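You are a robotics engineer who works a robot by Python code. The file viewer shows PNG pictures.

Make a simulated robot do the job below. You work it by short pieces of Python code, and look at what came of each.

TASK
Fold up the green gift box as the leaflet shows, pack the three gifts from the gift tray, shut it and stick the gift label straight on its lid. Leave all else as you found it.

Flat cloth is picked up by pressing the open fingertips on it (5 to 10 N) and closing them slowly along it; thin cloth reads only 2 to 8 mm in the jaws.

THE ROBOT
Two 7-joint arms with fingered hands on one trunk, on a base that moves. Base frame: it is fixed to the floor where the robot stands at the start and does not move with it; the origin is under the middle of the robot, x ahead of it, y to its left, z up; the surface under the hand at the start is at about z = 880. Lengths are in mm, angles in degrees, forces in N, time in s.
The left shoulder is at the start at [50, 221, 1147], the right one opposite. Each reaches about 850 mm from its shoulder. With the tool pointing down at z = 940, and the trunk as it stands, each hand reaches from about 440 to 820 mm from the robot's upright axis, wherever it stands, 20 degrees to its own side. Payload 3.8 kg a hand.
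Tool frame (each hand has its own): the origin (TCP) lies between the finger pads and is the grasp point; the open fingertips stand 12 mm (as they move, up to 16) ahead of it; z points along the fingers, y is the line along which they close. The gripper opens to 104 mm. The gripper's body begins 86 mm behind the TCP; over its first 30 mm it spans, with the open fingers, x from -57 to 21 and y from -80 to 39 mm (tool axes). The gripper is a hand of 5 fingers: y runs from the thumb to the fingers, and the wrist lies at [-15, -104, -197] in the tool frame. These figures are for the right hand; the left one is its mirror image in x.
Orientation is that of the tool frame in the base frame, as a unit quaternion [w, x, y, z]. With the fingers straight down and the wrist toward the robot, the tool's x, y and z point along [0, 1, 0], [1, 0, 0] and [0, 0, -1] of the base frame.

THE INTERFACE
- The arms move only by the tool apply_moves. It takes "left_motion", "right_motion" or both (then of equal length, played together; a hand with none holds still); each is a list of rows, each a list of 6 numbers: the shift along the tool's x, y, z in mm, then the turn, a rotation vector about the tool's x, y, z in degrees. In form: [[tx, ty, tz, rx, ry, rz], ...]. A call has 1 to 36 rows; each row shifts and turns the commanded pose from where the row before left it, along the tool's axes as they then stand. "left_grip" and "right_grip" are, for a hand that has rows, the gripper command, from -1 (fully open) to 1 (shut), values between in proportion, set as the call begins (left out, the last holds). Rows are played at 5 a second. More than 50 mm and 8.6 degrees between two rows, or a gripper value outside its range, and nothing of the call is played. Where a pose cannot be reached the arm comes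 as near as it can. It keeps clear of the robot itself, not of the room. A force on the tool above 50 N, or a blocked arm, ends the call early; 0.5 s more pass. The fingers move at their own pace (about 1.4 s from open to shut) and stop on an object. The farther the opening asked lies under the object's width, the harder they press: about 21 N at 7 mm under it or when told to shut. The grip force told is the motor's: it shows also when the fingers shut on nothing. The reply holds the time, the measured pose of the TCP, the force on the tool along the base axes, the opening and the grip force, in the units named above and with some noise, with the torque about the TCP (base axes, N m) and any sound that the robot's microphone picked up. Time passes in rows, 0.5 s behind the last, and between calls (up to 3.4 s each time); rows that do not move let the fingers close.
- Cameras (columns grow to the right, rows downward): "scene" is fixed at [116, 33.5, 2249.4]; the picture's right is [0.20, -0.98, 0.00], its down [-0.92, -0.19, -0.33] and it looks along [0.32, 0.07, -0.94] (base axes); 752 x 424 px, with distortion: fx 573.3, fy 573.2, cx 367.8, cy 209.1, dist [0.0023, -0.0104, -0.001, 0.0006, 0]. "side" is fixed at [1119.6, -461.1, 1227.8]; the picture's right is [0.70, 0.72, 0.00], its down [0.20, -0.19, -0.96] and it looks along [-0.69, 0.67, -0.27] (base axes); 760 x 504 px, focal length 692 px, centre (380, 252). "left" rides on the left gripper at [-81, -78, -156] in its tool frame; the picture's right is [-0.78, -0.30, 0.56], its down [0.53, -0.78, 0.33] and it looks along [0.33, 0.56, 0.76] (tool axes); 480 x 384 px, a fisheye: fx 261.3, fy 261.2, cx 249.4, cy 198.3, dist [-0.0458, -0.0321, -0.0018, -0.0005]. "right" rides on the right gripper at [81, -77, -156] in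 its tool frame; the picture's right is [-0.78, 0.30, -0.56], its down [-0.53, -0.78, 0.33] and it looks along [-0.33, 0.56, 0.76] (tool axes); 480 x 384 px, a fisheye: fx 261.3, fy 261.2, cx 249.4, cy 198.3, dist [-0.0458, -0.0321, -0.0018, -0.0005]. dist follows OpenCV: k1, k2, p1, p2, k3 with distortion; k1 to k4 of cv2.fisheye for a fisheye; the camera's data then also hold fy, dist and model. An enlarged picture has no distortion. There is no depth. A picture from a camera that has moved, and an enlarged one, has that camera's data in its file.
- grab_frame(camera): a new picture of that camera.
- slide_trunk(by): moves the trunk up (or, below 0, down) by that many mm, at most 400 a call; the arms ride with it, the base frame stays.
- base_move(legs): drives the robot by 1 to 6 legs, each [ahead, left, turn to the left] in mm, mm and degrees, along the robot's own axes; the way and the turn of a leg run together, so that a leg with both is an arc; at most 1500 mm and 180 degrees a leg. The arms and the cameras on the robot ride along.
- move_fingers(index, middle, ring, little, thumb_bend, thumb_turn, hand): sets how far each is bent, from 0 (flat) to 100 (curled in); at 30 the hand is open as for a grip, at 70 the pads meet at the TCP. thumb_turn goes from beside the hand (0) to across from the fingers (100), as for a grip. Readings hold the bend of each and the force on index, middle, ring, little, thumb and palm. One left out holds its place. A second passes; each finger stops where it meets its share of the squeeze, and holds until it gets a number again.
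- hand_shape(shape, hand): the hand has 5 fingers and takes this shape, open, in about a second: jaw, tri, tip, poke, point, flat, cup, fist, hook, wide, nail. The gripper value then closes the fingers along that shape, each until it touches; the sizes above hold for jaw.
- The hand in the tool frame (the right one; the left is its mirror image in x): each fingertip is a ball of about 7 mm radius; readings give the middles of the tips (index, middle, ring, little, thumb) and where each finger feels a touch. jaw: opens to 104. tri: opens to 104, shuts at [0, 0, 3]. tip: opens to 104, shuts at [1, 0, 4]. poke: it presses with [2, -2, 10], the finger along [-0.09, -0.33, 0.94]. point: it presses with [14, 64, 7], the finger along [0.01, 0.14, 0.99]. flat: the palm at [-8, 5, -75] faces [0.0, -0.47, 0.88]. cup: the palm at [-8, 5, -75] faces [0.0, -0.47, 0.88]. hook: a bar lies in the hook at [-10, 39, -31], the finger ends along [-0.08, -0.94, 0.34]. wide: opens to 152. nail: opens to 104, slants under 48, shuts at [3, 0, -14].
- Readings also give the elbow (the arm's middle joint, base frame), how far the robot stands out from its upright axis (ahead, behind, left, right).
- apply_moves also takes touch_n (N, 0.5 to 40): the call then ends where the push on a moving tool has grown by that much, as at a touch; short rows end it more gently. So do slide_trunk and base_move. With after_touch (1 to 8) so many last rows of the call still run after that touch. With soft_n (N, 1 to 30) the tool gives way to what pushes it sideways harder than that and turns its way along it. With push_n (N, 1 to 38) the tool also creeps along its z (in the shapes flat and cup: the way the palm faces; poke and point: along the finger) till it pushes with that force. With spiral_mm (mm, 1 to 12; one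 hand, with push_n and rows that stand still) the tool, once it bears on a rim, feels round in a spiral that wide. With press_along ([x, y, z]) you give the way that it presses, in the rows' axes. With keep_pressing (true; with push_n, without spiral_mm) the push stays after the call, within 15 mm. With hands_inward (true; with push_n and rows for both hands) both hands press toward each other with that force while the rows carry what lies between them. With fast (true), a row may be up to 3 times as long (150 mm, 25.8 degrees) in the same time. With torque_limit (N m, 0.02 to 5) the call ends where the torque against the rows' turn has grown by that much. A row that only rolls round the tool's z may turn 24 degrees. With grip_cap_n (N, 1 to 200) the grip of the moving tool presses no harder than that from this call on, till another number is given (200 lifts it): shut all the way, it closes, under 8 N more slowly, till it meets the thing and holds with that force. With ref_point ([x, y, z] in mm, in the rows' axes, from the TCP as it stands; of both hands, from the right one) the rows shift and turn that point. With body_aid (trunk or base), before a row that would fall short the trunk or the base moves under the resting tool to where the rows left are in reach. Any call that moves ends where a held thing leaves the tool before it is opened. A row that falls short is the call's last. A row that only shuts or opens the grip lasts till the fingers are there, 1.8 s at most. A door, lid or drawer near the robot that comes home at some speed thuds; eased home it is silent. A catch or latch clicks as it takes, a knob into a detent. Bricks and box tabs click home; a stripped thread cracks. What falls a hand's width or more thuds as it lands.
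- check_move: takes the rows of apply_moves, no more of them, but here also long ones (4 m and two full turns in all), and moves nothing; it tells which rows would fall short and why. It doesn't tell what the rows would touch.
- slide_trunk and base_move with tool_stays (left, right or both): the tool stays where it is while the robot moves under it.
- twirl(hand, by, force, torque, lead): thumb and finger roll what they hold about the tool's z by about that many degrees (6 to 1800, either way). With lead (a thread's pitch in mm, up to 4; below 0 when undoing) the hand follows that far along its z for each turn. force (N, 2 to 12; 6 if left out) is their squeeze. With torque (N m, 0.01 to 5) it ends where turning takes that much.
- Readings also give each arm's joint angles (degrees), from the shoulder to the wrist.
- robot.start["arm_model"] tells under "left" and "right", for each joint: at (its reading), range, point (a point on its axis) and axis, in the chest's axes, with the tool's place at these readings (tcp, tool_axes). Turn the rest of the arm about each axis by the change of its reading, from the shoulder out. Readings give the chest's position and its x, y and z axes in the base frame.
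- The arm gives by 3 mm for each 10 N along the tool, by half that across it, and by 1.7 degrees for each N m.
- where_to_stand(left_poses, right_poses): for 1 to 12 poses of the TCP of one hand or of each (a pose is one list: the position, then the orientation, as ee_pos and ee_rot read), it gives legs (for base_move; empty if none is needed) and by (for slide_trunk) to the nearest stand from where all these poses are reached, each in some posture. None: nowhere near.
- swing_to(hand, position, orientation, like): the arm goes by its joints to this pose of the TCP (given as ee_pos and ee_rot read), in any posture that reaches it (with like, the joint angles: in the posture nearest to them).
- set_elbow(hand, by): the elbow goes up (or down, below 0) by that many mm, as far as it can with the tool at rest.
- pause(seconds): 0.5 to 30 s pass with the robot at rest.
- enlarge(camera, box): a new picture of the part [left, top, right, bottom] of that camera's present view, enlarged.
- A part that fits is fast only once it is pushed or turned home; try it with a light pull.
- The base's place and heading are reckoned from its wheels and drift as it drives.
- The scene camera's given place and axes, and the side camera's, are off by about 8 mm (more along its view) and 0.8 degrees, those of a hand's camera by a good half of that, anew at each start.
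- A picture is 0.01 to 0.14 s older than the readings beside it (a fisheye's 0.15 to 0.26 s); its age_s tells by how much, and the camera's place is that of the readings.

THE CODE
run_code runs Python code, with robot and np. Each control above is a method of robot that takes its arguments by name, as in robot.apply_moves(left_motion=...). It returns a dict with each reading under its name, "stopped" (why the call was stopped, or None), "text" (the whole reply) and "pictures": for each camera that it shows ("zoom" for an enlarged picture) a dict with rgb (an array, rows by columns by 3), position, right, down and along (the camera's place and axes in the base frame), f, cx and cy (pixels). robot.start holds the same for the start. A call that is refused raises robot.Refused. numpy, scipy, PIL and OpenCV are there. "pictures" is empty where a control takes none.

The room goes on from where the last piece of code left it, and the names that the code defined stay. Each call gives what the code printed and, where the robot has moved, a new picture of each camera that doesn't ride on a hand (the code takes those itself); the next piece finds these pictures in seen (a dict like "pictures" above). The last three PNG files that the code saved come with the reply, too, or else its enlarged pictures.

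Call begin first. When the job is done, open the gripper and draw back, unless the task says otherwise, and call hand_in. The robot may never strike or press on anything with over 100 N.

Request:
begin()

```text
The code runs in /workdir/runs/start0.
time: 0.0
left_ee_pos: [447.4, 265.1, 1136.9]
left_ee_rot: [-0.001, 0.706, 0.708, -0.001]
left_ft_force: [-0.7, -0.7, 0.1]
left_wrist_torque: [0.02, 0.01, -0.05]
left_opening: 103.6
left_finger_force: 0.1
left_shape: jaw
left_bend: [30.0, 30.0, 30.0, 30.0, 30.0, 97.0]
left_finger forces: [0.1, 0.1, 0.0, 0.0, 0.1, 0.0]
left_fingertips: [[-5.8, 58.3, 3.1], [10.7, 58.9, 3.2], [28.0, 59.7, -1.0], [42.5, 57.1, -18.3], [0.9, -59.4, 2.5]]
left_joint angles: [68.2, 53.7, -17.0, 122.2, 65.5, -115.2, 39.6]
left_elbow: [219.1, 450.6, 1081.4]
right_ee_pos: [530.1, -209.8, 1083.2]
right_ee_rot: [0.0, 0.707, 0.707, 0.0]
right_ft_force: [0.2, -0.1, -0.4]
right_wrist_torque: [0.0, -0.03, 0.0]
right_opening: 103.7
right_finger_force: 0.1
right_shape: jaw
right_bend: [30.0, 30.0, 30.0, 30.0, 30.0, 97.0]
right_finger forces: [0.0, 0.0, 0.0, 0.1, 0.0, 0.1]
right_fingertips: [[4.9, 58.1, 3.3], [-10.6, 59.3, 3.7], [-28.0, 59.0, 0.5], [-43.2, 57.5, -19.5], [0.2, -59.0, 2.5]]
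right_joint angles: [84.0, 53.8, -50.1, 111.5, -117.3, 95.5, -133.9]
right_elbow: [240.2, -443.3, 1119.7]
trunk travel left (down, up): [-225.0, 231.0]
robot x, y, heading: [0.2, -1.9, 0.0]
stands out: [607.0, 323.0, 532.0, 522.0]
chest position: [12.0, -0.2, 1153.0]
chest axes: [[0.99, 0.0, -0.1411], [0.0, 1.0, 0.0], [0.1411, 0.0, 0.99]]
at 0 s; pictures: scene, side
```

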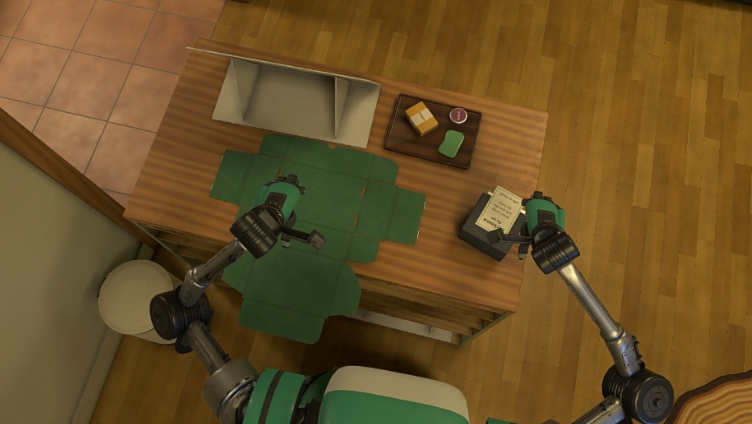

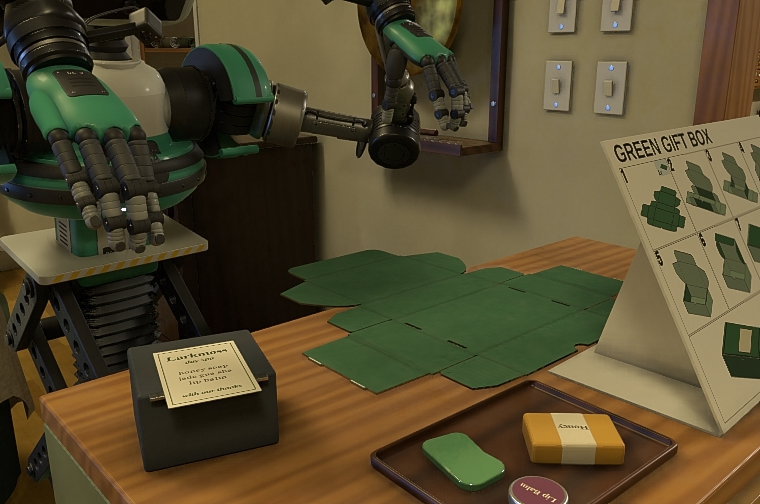

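```python
from PIL import Image
import os
print(robot.start.keys())
print(robot.start['arm_model'])
def save(p,name):
    Image.fromarray(np.asarray(p['rgb']).astype(np.uint8)).save(name)
r=robot.enlarge(camera='side',box=[590,110,760,440]); save(r['pictures']['zoom'],'a.png')
print(r['pictures']['zoom']['rgb'].shape, {k:v for k,v in r['pictures']['zoom'].items() if k!='rgb'})
r=robot.enlarge(camera='scene',box=[190,110,450,350]); save(r['pictures']['zoom'],'b.png')
r=robot.grab_frame(camera='left'); save(r['pictures']['left'],'c.png')
print({k:v for k,v in r['pictures']['left'].items() if k!='rgb'})
```

```text
dict_keys(['stopped', 'text', 'time', 'left_ee_pos', 'left_ee_rot', 'left_ft_force', 'left_wrist_torque', 'left_opening', 'left_finger_force', 'left_shape', 'left_bend', 'left_finger forces', 'left_fingertips', 'left_joint angles', 'left_elbow', 'right_ee_pos', 'right_ee_rot', 'right_ft_force', 'right_wrist_torque', 'right_opening', 'right_finger_force', 'right_shape', 'right_bend', 'right_finger forces', 'right_fingertips', 'right_joint angles', 'right_elbow', 'trunk travel left (down, up)', 'robot x, y, heading', 'stands out', 'chest position', 'chest axes', 'pictures', 'arm_model'])
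{'left': {'at': [68.2, 53.75, -16.96, 122.2, 65.51, -115.17, 39.56], 'range': [[-66.0, 170.0], [-23.0, 147.0], [-147.0, 147.0], [2.0, 144.0], [-164.0, 164.0], [-115.0, 115.0], [-172.0, 172.0]], 'point': [[39.7, 152.1, 0.2], [39.7, 221.1, 0.2], [87.8, 291.7, -19.0], [217.0, 451.5, -40.1], [260.0, 408.5, 50.4], [302.9, 280.1, 227.6], [341.9, 280.1, 188.8]], 'axis': [[0.0, -1.0, 0.0], [0.3711, 0.0, 0.9286], [-0.5491, -0.8064, 0.2194], [0.6081, -0.5656, -0.5571], [-0.1925, 0.5757, -0.7947], [-0.4488, -0.7718, -0.4504], [-0.7079, -0.0005, 0.7063]], 'slides': [False, False, False, False, False, False, False], 'tcp': [434.0, 265.2, 47.0], 'tool_axes': [[-0.0013, 1.0, -0.0006], [0.9901, 0.0014, 0.1403], [0.1403, -0.0004, -0.9901]]}, 'right': {'at': [84.0, 53.79, -50.1, 111.53, -117.27, 95.49, -133.86], 'range': [[-66.0, 170.0], [-23.0, 147.0], [-147.0, 147.0], [2.0, 144.0], [-164.0, 164.0], [-115.0, 115.0], [-172.0, 172.0]], 'point': [[39.7, -152.1, 0.2], [39.7, -221.1, 0.2], [91.2, -291.8, -5.2], [231.4, -443.3, -0.8], [299.0, -385.3, 62.1], [392.5, -225.2, 186.1], [431.4, -225.2, 147.3]], 'axis': [[0.0, -1.0, 0.0], [-0.1043, 0.0, -0.9946], [0.5875, -0.8069, -0.0616], [-0.4348, -0.3789, 0.8169], [0.4192, 0.7177, 0.556], [-0.5092, 0.6929, -0.5105], [0.7081, 0.0001, -0.7061]], 'slides': [False, False, False, False, False, False, False], 'tcp': [523.6, -210.2, 5.5], 'tool_axes': [[-0.0001, 1.0, 0.0], [0.9901, 0.0001, 0.1405], [0.1405, 0.0, -0.9901]]}}
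(504, 760, 3) {'position': array([1119.6, -461.1, 1227.8]), 'right': array([0.6965, 0.7175, 0.    ]), 'down': array([ 0.1964, -0.1907, -0.9618]), 'along': array([-0.6901,  0.6699, -0.2738]), 'f': 1057.4, 'cx': 179.6, 'cy': 216.9, 'age_s': 0.102}
{'position': array([ 372.5,  184. , 1293.6]), 'right': array([-0.2946, -0.7769, -0.5564]), 'down': array([-0.7783,  0.5329, -0.3322]), 'along': array([ 0.5545,  0.3352, -0.7616]), 'f': 261.3, 'cx': 249.4, 'cy': 198.3, 'fy': 261.2, 'dist': array([-0.0458, -0.0321, -0.0018, -0.0005]), 'model': 'fisheye', 'age_s': 0.22}
at 0 s; pictures: a.png, b.png, c.png
```

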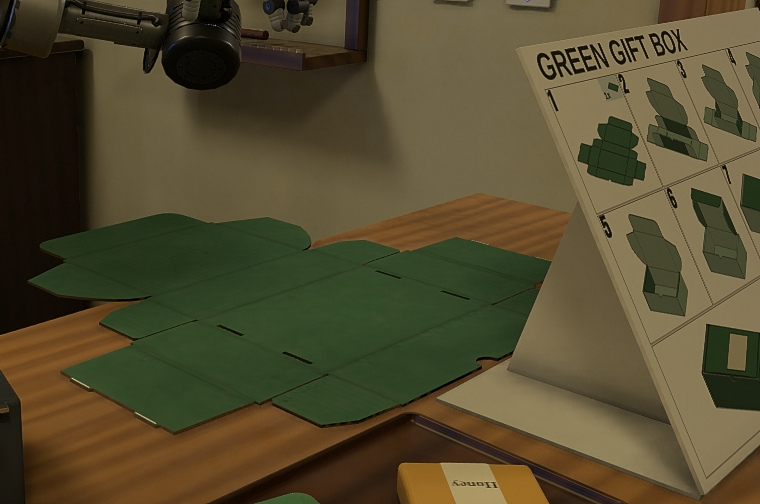

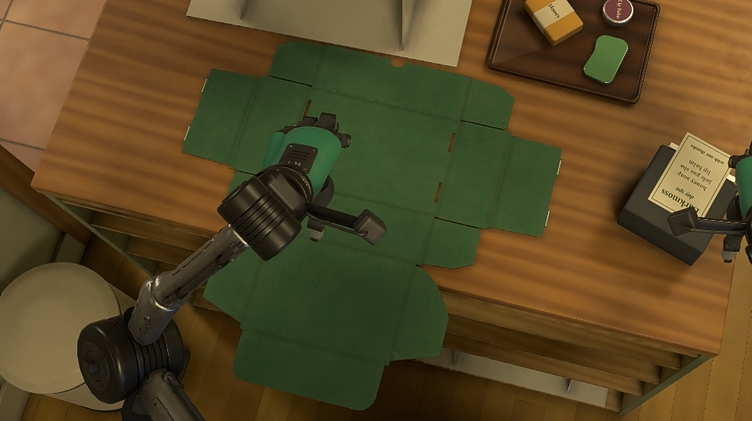

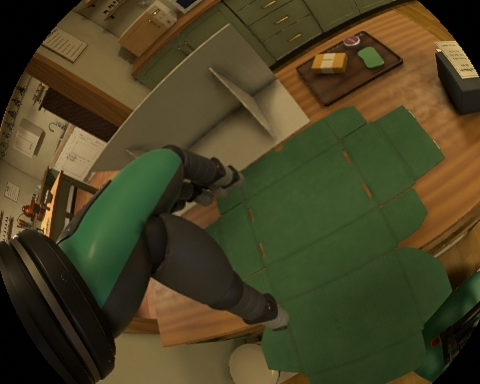

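```python
r=robot.enlarge(camera='side',box=[615,135,760,240]); save(r['pictures']['zoom'],'a.png')
r=robot.enlarge(camera='side',box=[640,215,760,325]); save(r['pictures']['zoom'],'b.png')
r=robot.enlarge(camera='side',box=[670,300,760,400]); save(r['pictures']['zoom'],'c.png')
```

```text
at 0 s; pictures: a.png, b.png, c.png
```

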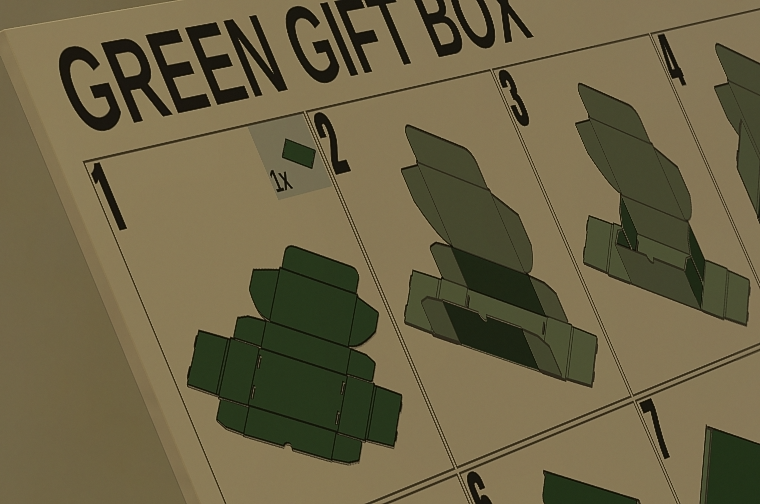

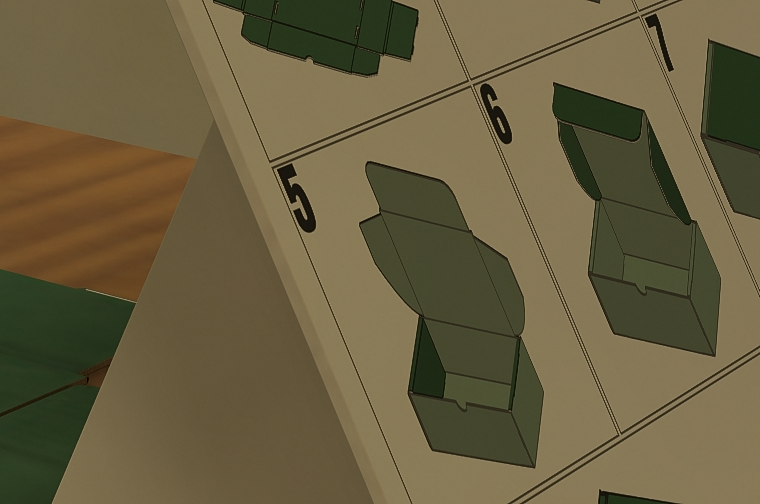

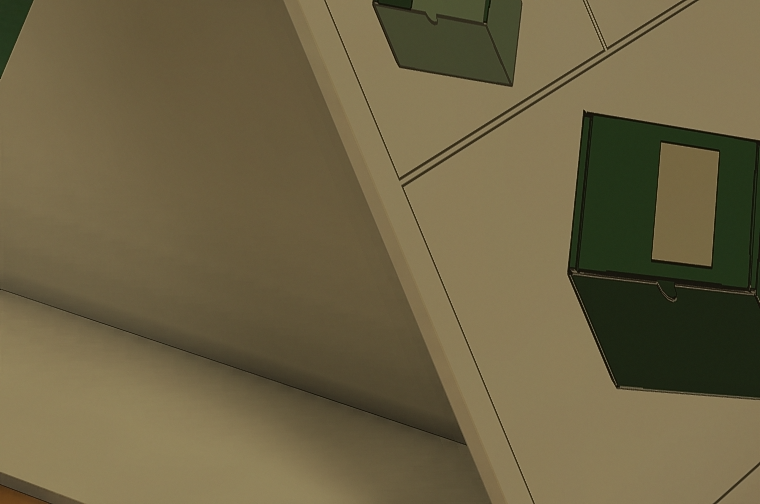

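```python
import cv2, time
from scipy.spatial.transform import Rotation as Rot, Slerp
np.set_printoptions(precision=1,suppress=True,linewidth=160)
def cam_ray(p,u,v):
    f=p['f'];fy=p.get('fy',f)
    K=np.array([[f,0,p['cx']],[0,fy,p['cy']],[0,0,1.]])
    pt=np.array([[[u,v]]],float)
    if p.get('model')=='fisheye':
        x,y=(u-p['cx'])/f,(v-p['cy'])/fy
        td=np.hypot(x,y); th=td; k=p['dist']
        for _ in range(30):
            th=td/(1+k[0]*th**2+k[1]*th**4+k[2]*th**6+k[3]*th**8)
        d=np.array([np.sin(th)*x/max(td,1e-9),np.sin(th)*y/max(td,1e-9),np.cos(th)])
    elif 'dist' in p and p['dist'] is not None:
        q=cv2.undistortPoints(pt,K,np.array(p['dist'],float))[0,0]; d=np.array([q[0],q[1],1])
    else:
        d=np.array([(u-p['cx'])/f,(v-p['cy'])/fy,1])
    w=d[0]*np.array(p['right'])+d[1]*np.array(p['down'])+d[2]*np.array(p['along'])
    return np.array(p['position'],float),w/np.linalg.norm(w)
def onz(p,u,v,z=880):
    o,d=cam_ray(p,u,v); return o+d*(z-o[2])/d[2]
def proj(p,P):
    P=np.asarray(P,float)-np.array(p['position'])
    x,y,z=P@np.array(p['right']),P@np.array(p['down']),P@np.array(p['along'])
    f=p['f'];fy=p.get('fy',f)
    if p.get('model')=='fisheye':
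        r=np.hypot(x,y);th=np.arctan2(r,z);k=p['dist']
        td=th*(1+k[0]*th**2+k[1]*th**4+k[2]*th**6+k[3]*th**8)
        return np.stack([p['cx']+f*td*x/np.maximum(r,1e-9),p['cy']+fy*td*y/np.maximum(r,1e-9)],-1)
    a,b=x/z,y/z
    if 'dist' in p and p['dist'] is not None:
        k1,k2,p1,p2,k3=p['dist'];r2=a*a+b*b;s=1+k1*r2+k2*r2*r2+k3*r2**3
        a,b=a*s+2*p1*a*b+p2*(r2+2*a*a),b*s+p1*(r2+2*b*b)+2*p2*a*b
    return np.stack([p['cx']+f*a,p['cy']+fy*b],-1)
def tri(obs):
    A=np.zeros((3,3));b=np.zeros(3)
    rays=[cam_ray(*o) for o in obs]
    for o,d in rays:
        M=np.eye(3)-np.outer(d,d);A+=M;b+=M@o
    P=np.linalg.solve(A,b)
    return P,[np.linalg.norm(np.cross(P-o,d)) for o,d in rays]
def ortho(p,x0,x1,y0,y1,z,s=2):
    # top view, image up=+x, image left=+y
    xs=np.arange(x1,x0,-1/s);ys=np.arange(y1,y0,-1/s)
    X,Y=np.meshgrid(xs,ys,indexing='ij')
    uv=proj(p,np.stack([X,Y,np.full_like(X,z)],-1)).astype(np.float32)
    return cv2.remap(np.ascontiguousarray(p['rgb']).astype(np.uint8),uv[...,0],uv[...,1],cv2.INTER_CUBIC)
S0=robot.start['pictures']['scene'];D0=robot.start['pictures']['side']
for n,(u,v) in dict(tableNL=(124,215),tableNR=(516,312),tableFR=(548,113),tableFL=(198,38),standNL=(212,119),standNR=(366,148),standFR=(381,85),trayNL=(384,149),trayNR=(470,169),trayFR=(481,112),trayFL=(399,94),flapR1=(427,195),flapR2=(416,245),flapL1=(224,149),flapL2=(210,196),lidtuckL=(239,324),lidtuckR=(318,344)).items():
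    print(n,onz(S0,u,v))
print(tri([(S0,366,148),(D0,549,371)]))
print(tri([(S0,427,195),(D0,367,391)]))
print(tri([(S0,416,245),(D0,303,353)]))
print(tri([(S0,381,83),(D0,601,142)]))
print(tri([(S0,516,312),(D0,40,396)]))
```

```text
tableNL [446.  729.9 880. ]
tableNR [ 403.  -267.4  880. ]
tableFR [ 951.8 -288.1  880. ]
tableFL [990.6 704.2 880. ]
standNL [752.1 591.  880. ]
standNR [751.9 169.6 880. ]
standFR [946. 168. 880.]
trayNL [758.6 122.7 880. ]
trayNR [ 747.6 -106.7  880. ]
trayFR [ 918.6 -111.5  880. ]
trayFL [928.3 114.6 880. ]
flapR1 [654.   -9.7 880. ]
flapR2 [518.   -5.4 880. ]
flapL1 [673.5 534.5 880. ]
flapL2 [539.3 532.1 880. ]
lidtuckL [242.2 370.8 880. ]
lidtuckR [235.  177.1 880. ]
(array([745.6, 167.3, 889.6]), [np.float64(2.122835944874344), np.float64(2.1228359448745286)])
(array([645.5, -13.1, 893.3]), [np.float64(4.908145771753503), np.float64(4.9081457717535955)])
(array([516. ,  -3.8, 889.8]), [np.float64(1.5960099274319024), np.float64(1.5960099274320159)])
(array([ 791.8,  144.2, 1147.4]), [np.float64(2.82282145522434), np.float64(2.822821455224552)])
(array([ 402.7, -263.2,  886. ]), [np.float64(3.0202872768156888), np.float64(3.0202872768157976)])
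at 0 s; pictures: none, as the robot has not moved
```

```python
ST={'r':robot.start}
def upd(r):
    if 'left_ee_pos' in r: ST['r']=r
    return r
def q2R(q): return Rot.from_quat([q[1],q[2],q[3],q[0]]).as_matrix()
def R2q(R):
    q=Rot.from_matrix(R).as_quat(); return [float(q[3]),float(q[0]),float(q[1]),float(q[2])]
def pose(h):
    r=ST['r']; return np.array(r[h+'_ee_pos'],float),q2R(r[h+'_ee_rot'])
R0=np.array([[0,1,0],[1,0,0],[0,0,-1.]]).T
def Rx(a): return Rot.from_euler('x',a,degrees=True).as_matrix()
def Ry(a): return Rot.from_euler('y',a,degrees=True).as_matrix()
def Rz(a): return Rot.from_euler('z',a,degrees=True).as_matrix()
def interp(p0,Ra,p1,Rb,n):
    rv=Rot.from_matrix(Ra.T@Rb).as_rotvec()
    return [(p0+(p1-p0)*k/n,Ra@Rot.from_rotvec(rv*k/n).as_matrix()) for k in range(1,n+1)]
def nsteps(p0,Ra,p1,Rb,step,astep):
    a=np.degrees(np.linalg.norm(Rot.from_matrix(Ra.T@Rb).as_rotvec()))
    return max(1,int(np.ceil(np.linalg.norm(p1-p0)/step-1e-6)),int(np.ceil(a/astep-1e-6)))
def path(p0,Ra,wps,step=30,astep=7):
    out=[]
    for p1,Rb in wps:
        p1=np.asarray(p1,float); Rb=Ra if Rb is None else Rb
        out+=interp(p0,Ra,p1,Rb,nsteps(p0,Ra,p1,Rb,step,astep)); p0,Ra=p1,Rb
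    return out
def torows(p0,Ra,ps):
    rows=[]
    for p1,Rb in ps:
        rows.append([float(x) for x in list(Ra.T@(p1-p0))+list(np.degrees(Rot.from_matrix(Ra.T@Rb).as_rotvec()))]); p0,Ra=p1,Rb
    return rows
def brief(r,hs=('left','right')):
    if r.get('stopped'): print('STOPPED:',r['stopped'])
    for h in hs:
        print(h,'pos',np.array(r[h+'_ee_pos']),'F',r[h+'_ft_force'],'open',r[h+'_opening'],'ff',r[h+'_finger forces'],'J',np.round(r[h+'_joint angles']).astype(int))
    for l in r['text'].split('\n'):
        if any(w in l.lower() for w in ('sound','short','click','thud','heard','note','touch')): print('  >',l)
def go(h,wps,step=30,astep=7,quiet=False,grip=None,**kw):
    p0,Ra=pose(h); rows=torows(p0,Ra,path(p0,Ra,wps,step,astep))
    for i in range(0,len(rows),36):
        a={h+'_motion':rows[i:i+36]}
        if grip is not None: a[h+'_grip']=grip
        r=upd(robot.apply_moves(**a,**kw))
        if r['stopped']: break
    if not quiet or r['stopped']: brief(r,(h,))
    return r
def chk(h,wps):
    p0,Ra=pose(h); ps=[]
    for p1,Rb in wps:
        ps.append((np.asarray(p1,float),Ra if Rb is None else Rb))
    r=robot.check_move(**{h+'_motion':torows(p0,Ra,ps)}); print(r['text']); return r
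def grab(c,name=None):
    r=robot.grab_frame(camera=c); p=r['pictures'][c]
    if name: save(p,name)
    return p
def zoom(c,box,name=None):
    r=robot.enlarge(camera=c,box=[int(b) for b in box]); p=r['pictures']['zoom']
    if name: save(p,name)
    return p
# rectify leaflet
Z=zoom('side',[590,110,760,440])
A=np.array([792,144,1147.]);B=np.array([938,144,888.])
e2=(B-A)/np.linalg.norm(B-A); e1=np.array([0,1,0.])
s=2.5
uu,vv=np.meshgrid(np.arange(-10,400,1/s),np.arange(-10,310,1/s))
P=A+uu[...,None]*e1+vv[...,None]*e2
out=np.zeros(uu.shape+(3,),np.uint8)
for box in ([590,110,760,440],[615,120,760,230],[625,200,760,310],[660,290,760,400]):
    Z=zoom('side',box)
    uv=proj(Z,P).astype(np.float32)
    im=cv2.remap(Z['rgb'].astype(np.uint8),uv[...,0],uv[...,1],cv2.INTER_CUBIC)
    m=(uv[...,0]>2)&(uv[...,0]<757)&(uv[...,1]>2)&(uv[...,1]<501)
    out[m]=im[m]
Image.fromarray(np.clip(out*1.6,0,255).astype(np.uint8)).save('a.png')
```

```text
at 0 s; pictures: a.png
```

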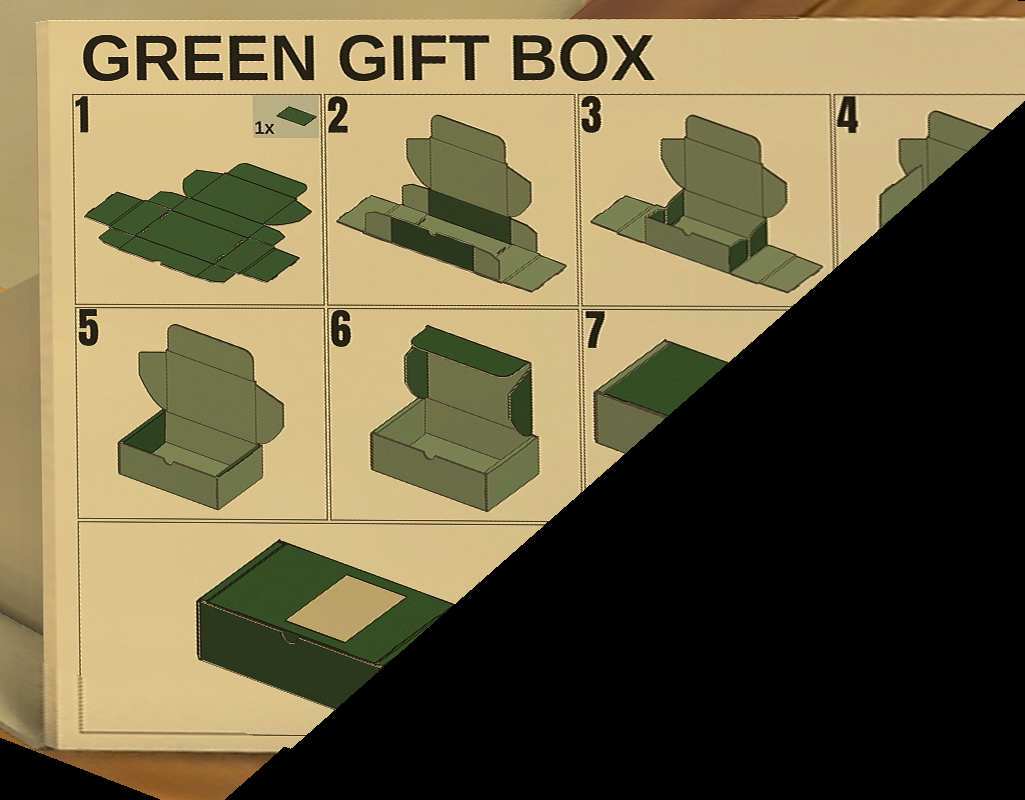

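```python
PICS=[]
def shot(h,name=None):
    p=grab(h,name); p['hand']=h; p['pose']=pose(h); PICS.append(p); return p
shot('left'); shot('right','a.png')
go('left',[([500,480,1130],R0)])
shot('left','b.png')
go('right',[([520,-60,1083],R0)])
shot('right','c.png')
```

```text
left pos [ 501.6  480.8 1129.3] F [0.6, 0.0, 0.1] open 103.6 ff [0.0, 0.1, 0.0, 0.0, 0.1, 0.0] J [ 64  74 -17  91  75 -93   6]
right pos [ 521.   -61.1 1084.5] F [-0.5, -0.6, -0.1] open 103.7 ff [0.0, 0.0, 0.1, 0.1, 0.0, 0.0] J [  91   31  -60  107 -125  103 -118]
at 4 s; pictures: scene, side, a.png, b.png, c.png
```

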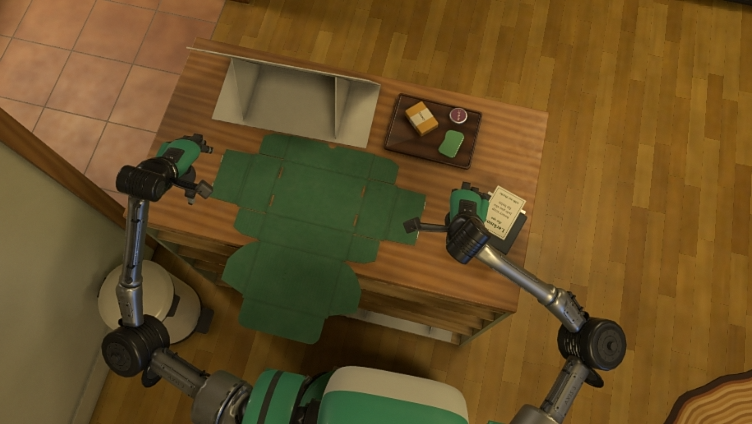

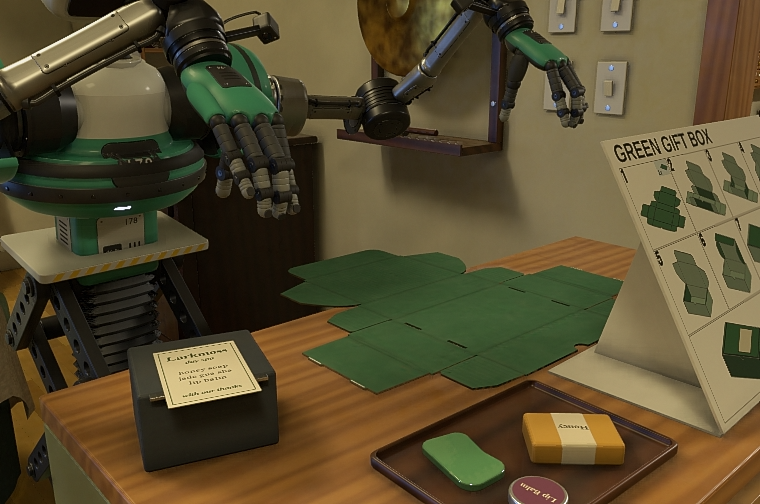

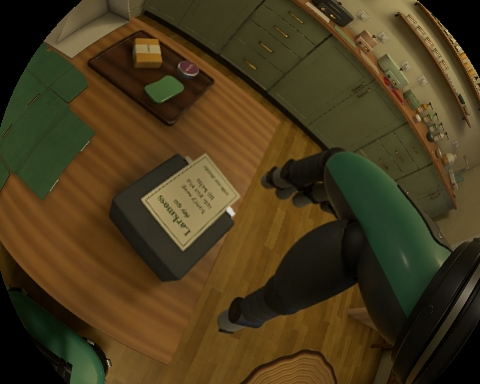

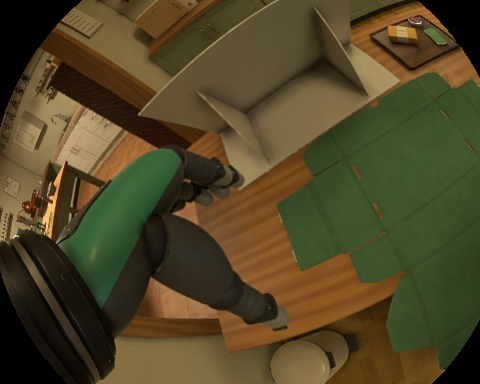

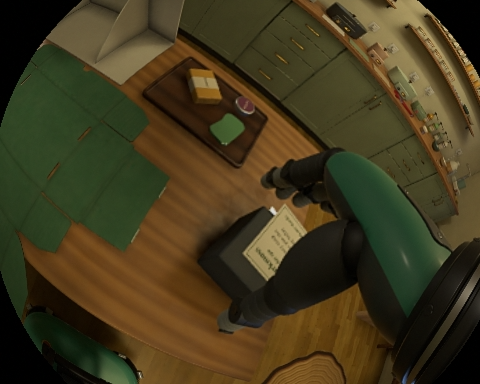

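```python
go('right',[([530,-210,1100],R0)],quiet=True)
go('left',[([480,620,1150],R0)],quiet=True)
from PIL import ImageDraw
def mosaic(cam,x0,x1,y0,y1,z,s=2,tile=250,base=None,gain=1.6):
    base=base or robot.start['pictures'][cam]
    xs=np.arange(x1,x0,-1/s);ys=np.arange(y1,y0,-1/s)
    out=np.zeros((len(xs),len(ys),3),np.uint8)
    nx=int(np.ceil((x1-x0)/tile*1.3));ny=int(np.ceil((y1-y0)/tile))
    for ix in np.array_split(np.arange(len(xs)),nx):
        for iy in np.array_split(np.arange(len(ys)),ny):
            X,Y=np.meshgrid(xs[ix],ys[iy],indexing='ij');P=np.stack([X,Y,np.full_like(X,z)],-1)
            uv=proj(base,P)
            b=[max(0,uv[...,0].min()-3),max(0,uv[...,1].min()-3),min(751,uv[...,0].max()+4),min(423 if cam=='scene' else 503,uv[...,1].max()+4)]
            Z=zoom(cam,b); uv=proj(Z,P).astype(np.float32)
            out[ix[0]:ix[-1]+1,iy[0]:iy[-1]+1]=cv2.remap(Z['rgb'].astype(np.uint8),uv[...,0],uv[...,1],cv2.INTER_CUBIC)
    return np.clip(out*gain,0,255).astype(np.uint8)
def grid(im,x0,x1,y0,y1,s,d=50):
    I=Image.fromarray(im);D=ImageDraw.Draw(I)
    for x in range(int(np.ceil(x0/d)*d),int(x1)+1,d):
        D.text((2,(x1-x)*s-5),str(x),fill=(255,255,0))
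        for y in range(int(np.ceil(y0/d)*d),int(y1)+1,d):
            u,v=(y1-y)*s,(x1-x)*s;D.line([u-3,v,u+3,v],fill=(255,255,0));D.line([u,v-3,u,v+3],fill=(255,255,0))
    for y in range(int(np.ceil(y0/d)*d),int(y1)+1,d): D.text(((y1-y)*s-8,2),str(y),fill=(255,255,0))
    return I
M0=mosaic('scene',210,790,-30,560,884,s=2)
grid(M0,210,790,-30,560,2).save('a.png')
```

```text
at 7 s; pictures: scene, side, a.png
```

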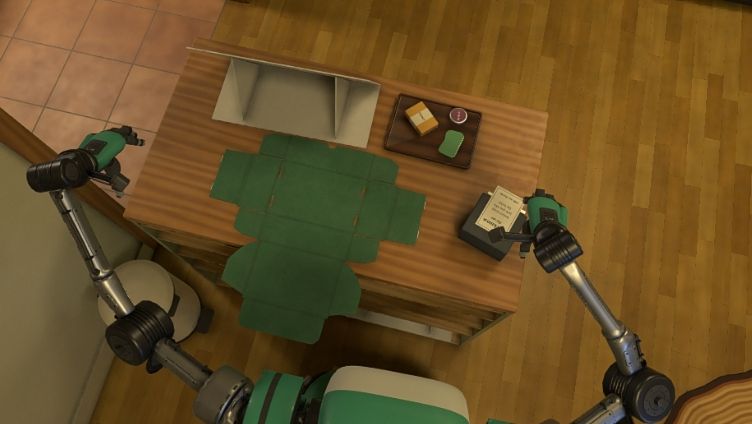

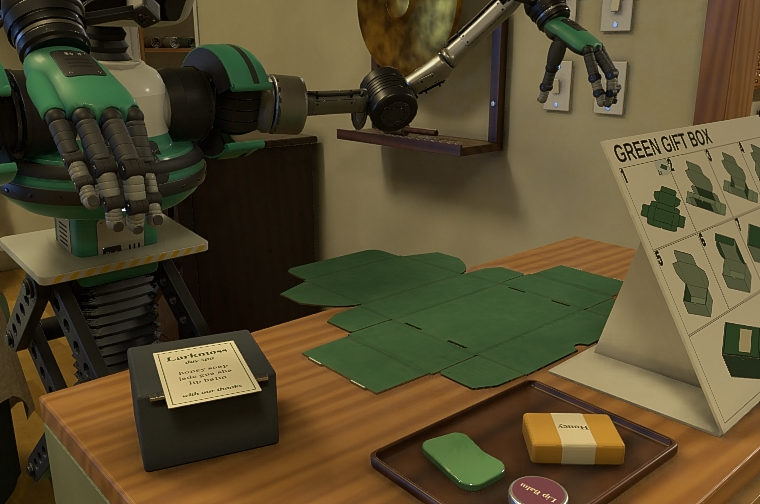

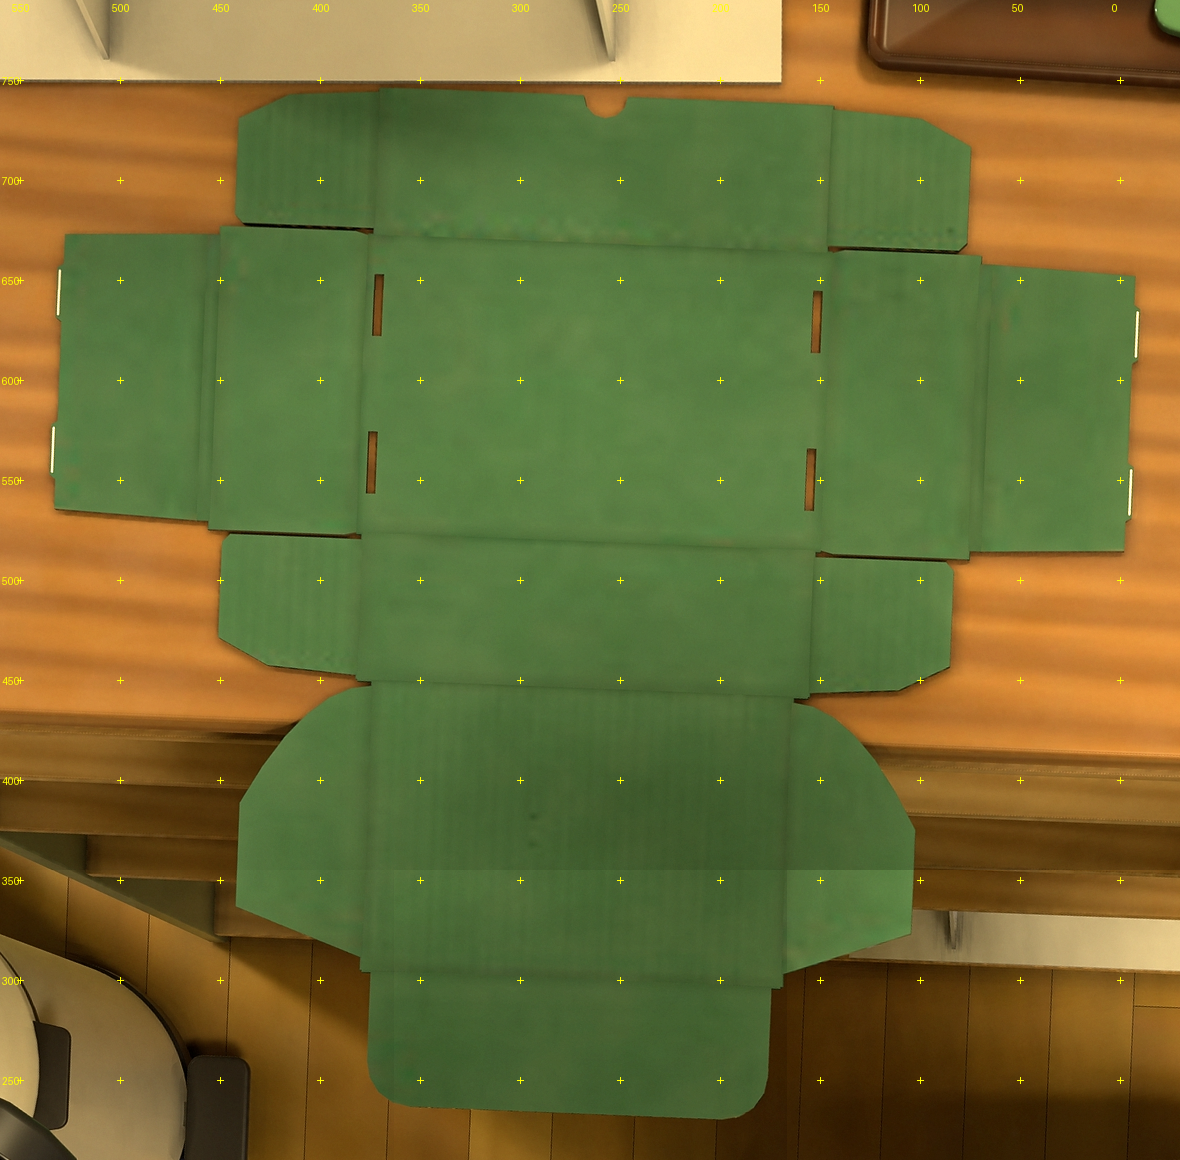

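```python
def bz(c,box,name,g=1.6):
    p=zoom(c,box); Image.fromarray(np.clip(p['rgb']*g,0,255).astype(np.uint8)).save(name); return p
bz('side',[295,300,455,406],'a.png');bz('side',[430,300,610,410],'b.png');bz('side',[270,230,470,340],'c.png')
```

```text
at 7 s; pictures: a.png, b.png, c.png
```

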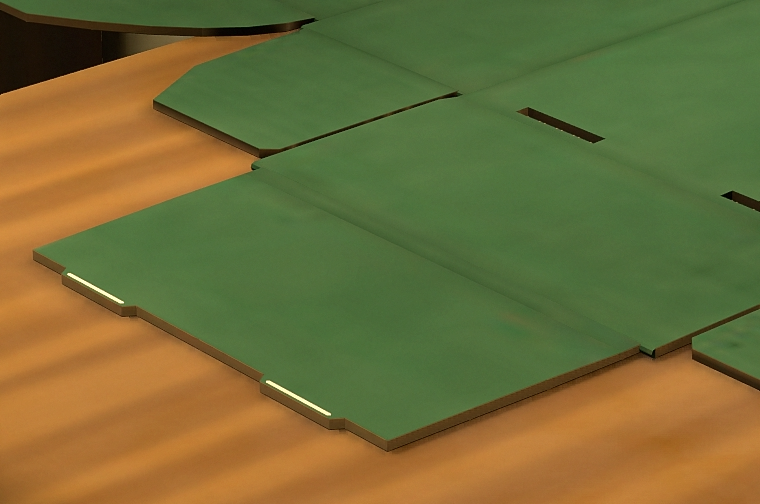

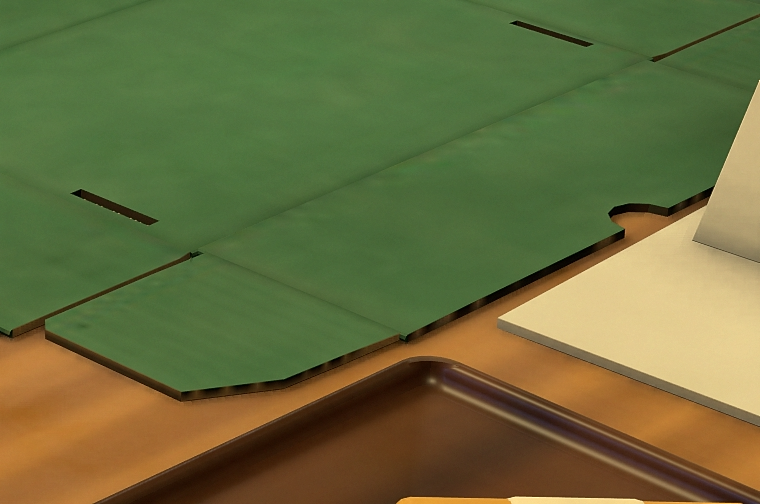

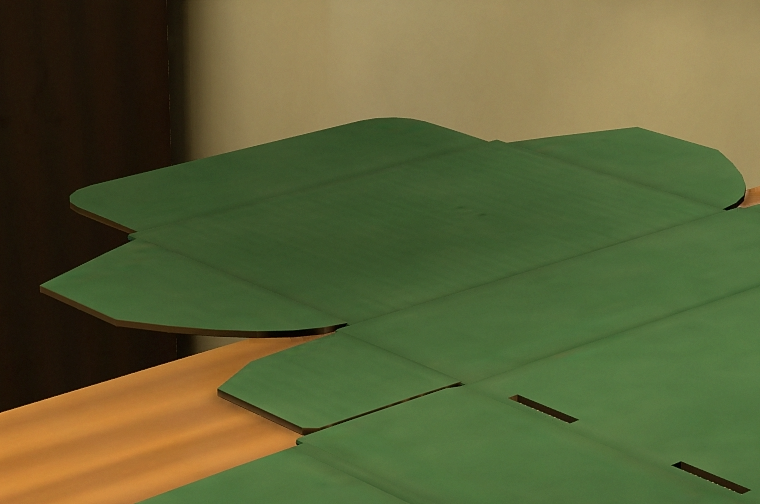

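```python
bz('side',[110,320,300,480],'a.png');bz('scene',[450,175,545,270],'b.png');bz('scene',[378,88,490,175],'c.png')
```

```text
at 7 s; pictures: a.png, b.png, c.png
```

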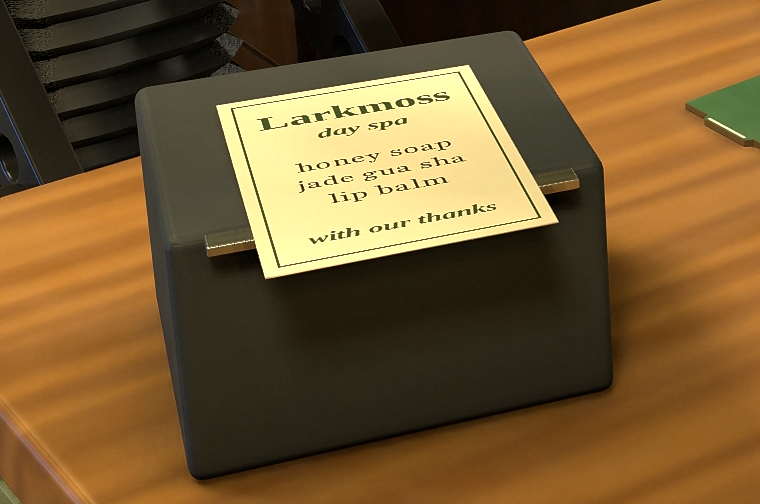

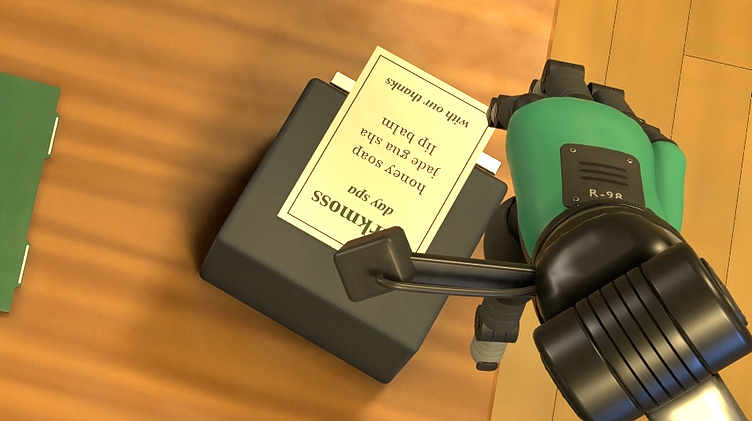

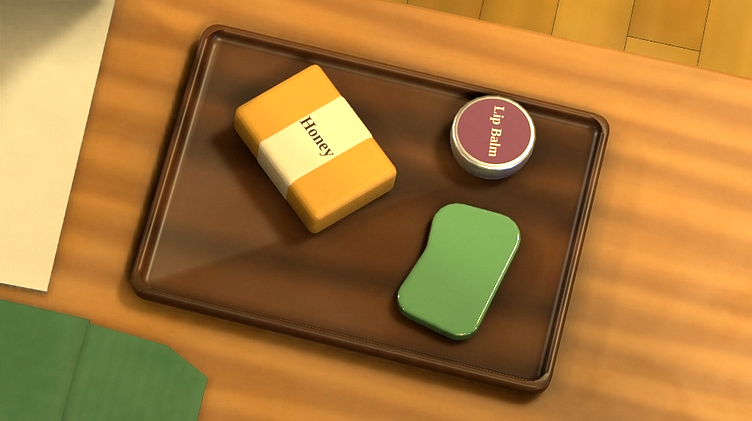

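```python
def m2xy(u,v): return np.array([790-v/2,560-u/2,884.])
FE={'tabL1':(59,292),'tabL2':(53,450),'tabR1':(1137,334),'tabR2':(1131,492),'slotL1':(378.5,305),'slotL2':(371.5,462.5),'slotR1':(817,322),'slotR2':(810.5,480),
'notch':(605,110),'cL1':(66,235),'cL2':(55,509),'cR1':(1135,277),'cR2':(1124,551),'gapL1':(221,228),'gapL2':(209,529),'gapR1':(981,256),'gapR2':(969,560),'earL2':(219,638),'earR2':(950,667),'earR1':(971,146),'earL1':(239,117)}
FP={k:m2xy(*v) for k,v in FE.items()}
CAL=[]
def calshot(h):
    p=grab(h); ps=pose(h) if h in('left','right') else None; n=0
    if ps is not None:
        r=upd(robot.pause(seconds=0.5)); p=grab(h); ps=pose(h)
    H,W=p['rgb'].shape[:2]; zs={}
    for k,P in FP.items():
        uv=proj(p,P)
        if 25<uv[0]<W-25 and 25<uv[1]<H-25:
            d=np.linalg.norm(P-p['position']); w=max(30,p['f']*45/d)
            b=[max(0,uv[0]-w*1.25),max(0,uv[1]-w),min(W,uv[0]+w*1.25),min(H,uv[1]+w)]
            try: zs[k]=zoom(h,b)
            except robot.Refused as e: print(k,e)
    CAL.append(dict(cam=h,p=p,pose=ps,z=zs)); print(h,len(zs)); return p
t=time.time()
r=upd(robot.slide_trunk(by=100)); print(r['text'])
calshot('scene');calshot('side')
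go('left',[([520,470,1080],R0)]);p=calshot('left');save(p,'a.png')
print(time.time()-t)
```

```text
time: 8.8
left_ee_pos: [480.7, 619.6, 1249.2]
left_ee_rot: [0.004, 0.709, 0.705, 0.002]
left_ft_force: [-0.4, 0.4, 0.0]
left_wrist_torque: [0.04, 0.01, 0.02]
left_opening: 103.6
left_finger_force: 0.1
left_shape: jaw
left_bend: [30.0, 30.0, 30.0, 30.0, 30.0, 97.0]
left_finger forces: [0.0, 0.0, 0.0, 0.1, 0.0, 0.1]
left_fingertips: [[-5.8, 58.3, 3.1], [10.7, 58.9, 3.2], [28.0, 59.7, -1.0], [42.5, 57.1, -18.3], [0.9, -59.4, 2.5]]
left_joint angles: [77.3, 60.4, -9.0, 55.6, 52.7, -100.4, -25.9]
left_elbow: [172.7, 472.5, 1240.5]
right_ee_pos: [529.8, -207.1, 1198.4]
right_ee_rot: [-0.001, 0.707, 0.708, -0.001]
right_ft_force: [0.0, -0.1, 0.6]
right_wrist_torque: [0.0, 0.01, 0.02]
right_opening: 103.7
right_finger_force: 0.0
right_shape: jaw
right_bend: [30.0, 30.0, 30.0, 30.0, 30.0, 97.0]
right_finger forces: [0.0, 0.0, 0.0, 0.0, 0.0, 0.0]
right_fingertips: [[4.9, 58.1, 3.3], [-10.6, 59.3, 3.7], [-28.0, 59.0, 0.5], [-43.2, 57.5, -19.5], [0.2, -59.0, 2.5]]
right_joint angles: [85.9, 52.1, -57.7, 104.8, -115.4, 92.0, -135.3]
right_elbow: [222.1, -437.4, 1247.2]
trunk travel left (down, up): [-325.0, 131.0]
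robot x, y, heading: [0.1, -1.9, 0.0]
stands out: [606.0, 323.0, 685.0, 514.0]
chest position: [-16.3, 0.7, 1254.0]
chest axes: [[0.9989, 0.0, -0.0473], [0.0, 1.0, -0.0002], [0.0473, 0.0002, 0.9989]]
scene 21
side 21
left pos [ 518.1  470.  1081. ] F [-0.1, 0.4, 0.7] open 103.6 ff [0.0, 0.1, 0.0, 0.1, 0.1, 0.1] J [ 31  54   4  92  54 -86  -1]
left 14
56.20223093032837
at 11 s; pictures: scene, side, a.png
```

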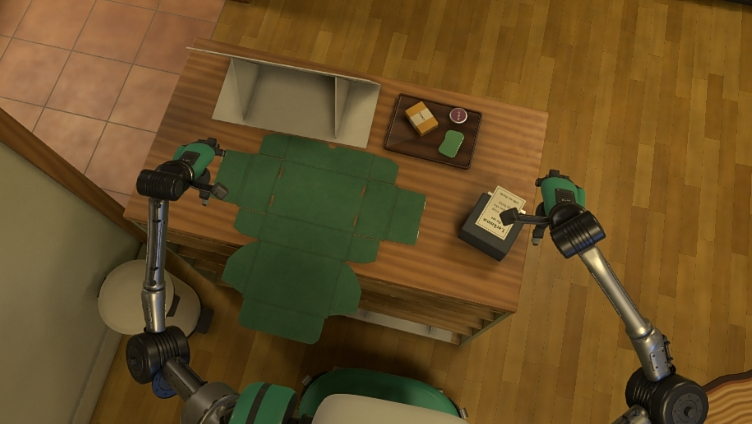

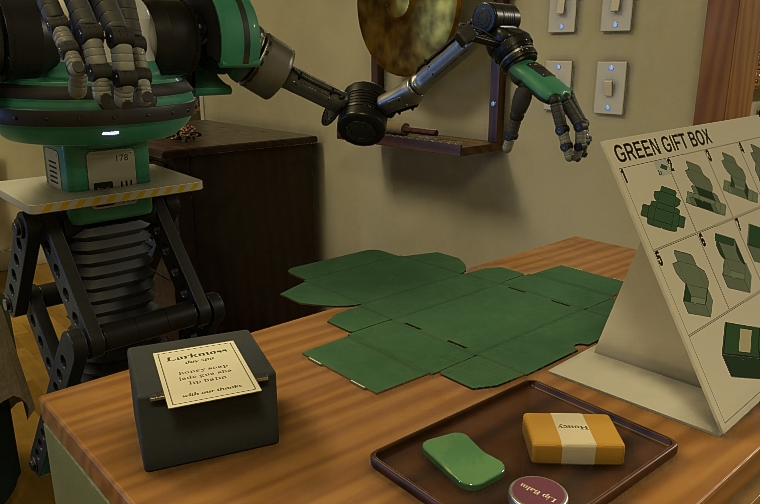

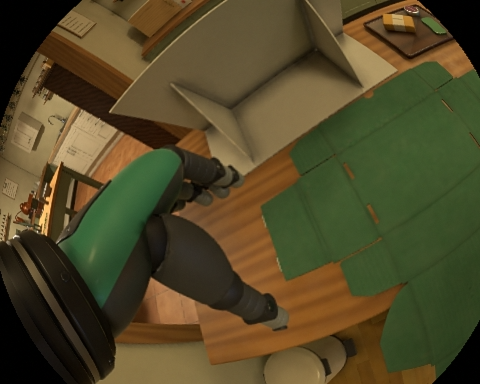

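```python
go('left',[([560,400,1020],Rz(-40)@R0)]);calshot('left')
go('left',[([580,220,1040],Rz(-50)@R0)]);p=calshot('left');save(p,'a.png')
go('left',[([520,250,1020],Rz(-5)@R0)]);calshot('left')
go('left',[([520,560,1120],Rz(-10)@R0)])
go('right',[([540,-10,1080],Rz(10)@R0)]);calshot('right')
go('right',[([570,120,1020],Rz(45)@R0)]);p=calshot('right');save(p,'b.png')
go('right',[([560,260,1040],Rz(70)@R0)]);calshot('right')
go('right',[([520,170,1020],Rz(25)@R0)]);p=calshot('right');save(p,'c.png')
```

```text
left pos [ 561.   401.3 1021.8] F [0.1, 0.7, -0.7] open 103.6 ff [0.1, 0.1, 0.1, 0.1, 0.0, 0.1] J [ 43  44  -8  74  68 -86 -42]
left 20
left pos [ 578.6  217.4 1040.3] F [-0.5, 0.1, -0.2] open 103.6 ff [0.1, 0.0, 0.1, 0.0, 0.0, 0.0] J [ 50  31 -20  82  62 -88 -31]
left 11
left pos [ 519.8  251.3 1019.2] F [0.3, -0.5, -0.4] open 103.6 ff [0.0, 0.1, 0.0, 0.1, 0.0, 0.1] J [ 30  37 -14 112  35 -89  20]
left 20
left pos [ 520.   559.5 1119.2] F [0.1, -0.9, 0.1] open 103.6 ff [0.1, 0.0, 0.0, 0.0, 0.1, 0.0] J [ 48  56   2  69  60 -90 -26]
right pos [ 538.3  -11.9 1081.7] F [-0.4, -0.1, -0.1] open 103.7 ff [0.1, 0.0, 0.0, 0.0, 0.0, 0.0] J [  80   27  -71   98 -130   83 -124]
right 17
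right pos [ 570.3  121.7 1017.5] F [-0.1, 0.7, -0.6] open 103.7 ff [0.0, 0.0, 0.0, 0.0, 0.0, 0.0] J [  78    6  -74   67 -118   61 -165]
right 19
right pos [ 567.7  162.4 1024.3] F [0.2, 0.9, -0.7] open 103.7 ff [0.1, 0.0, 0.0, 0.0, 0.0, 0.0] J [  92    0  -96   57  -92   48 -172]
  > right hand out of reach, approached as far as the arm can: row 2 (row 2: joint 7 at its end (1 is at the shoulder); short by 15.0 mm and 3.0 degrees)
right 17
right pos [ 520.8  168.2 1018.7] F [-0.2, -0.1, 0.3] open 103.7 ff [0.0, 0.0, 0.0, 0.0, 0.0, 0.0] J [ 100   -1 -105   75 -113   56 -117]
right 20
at 29 s; pictures: scene, side, a.png, b.png, c.png
```

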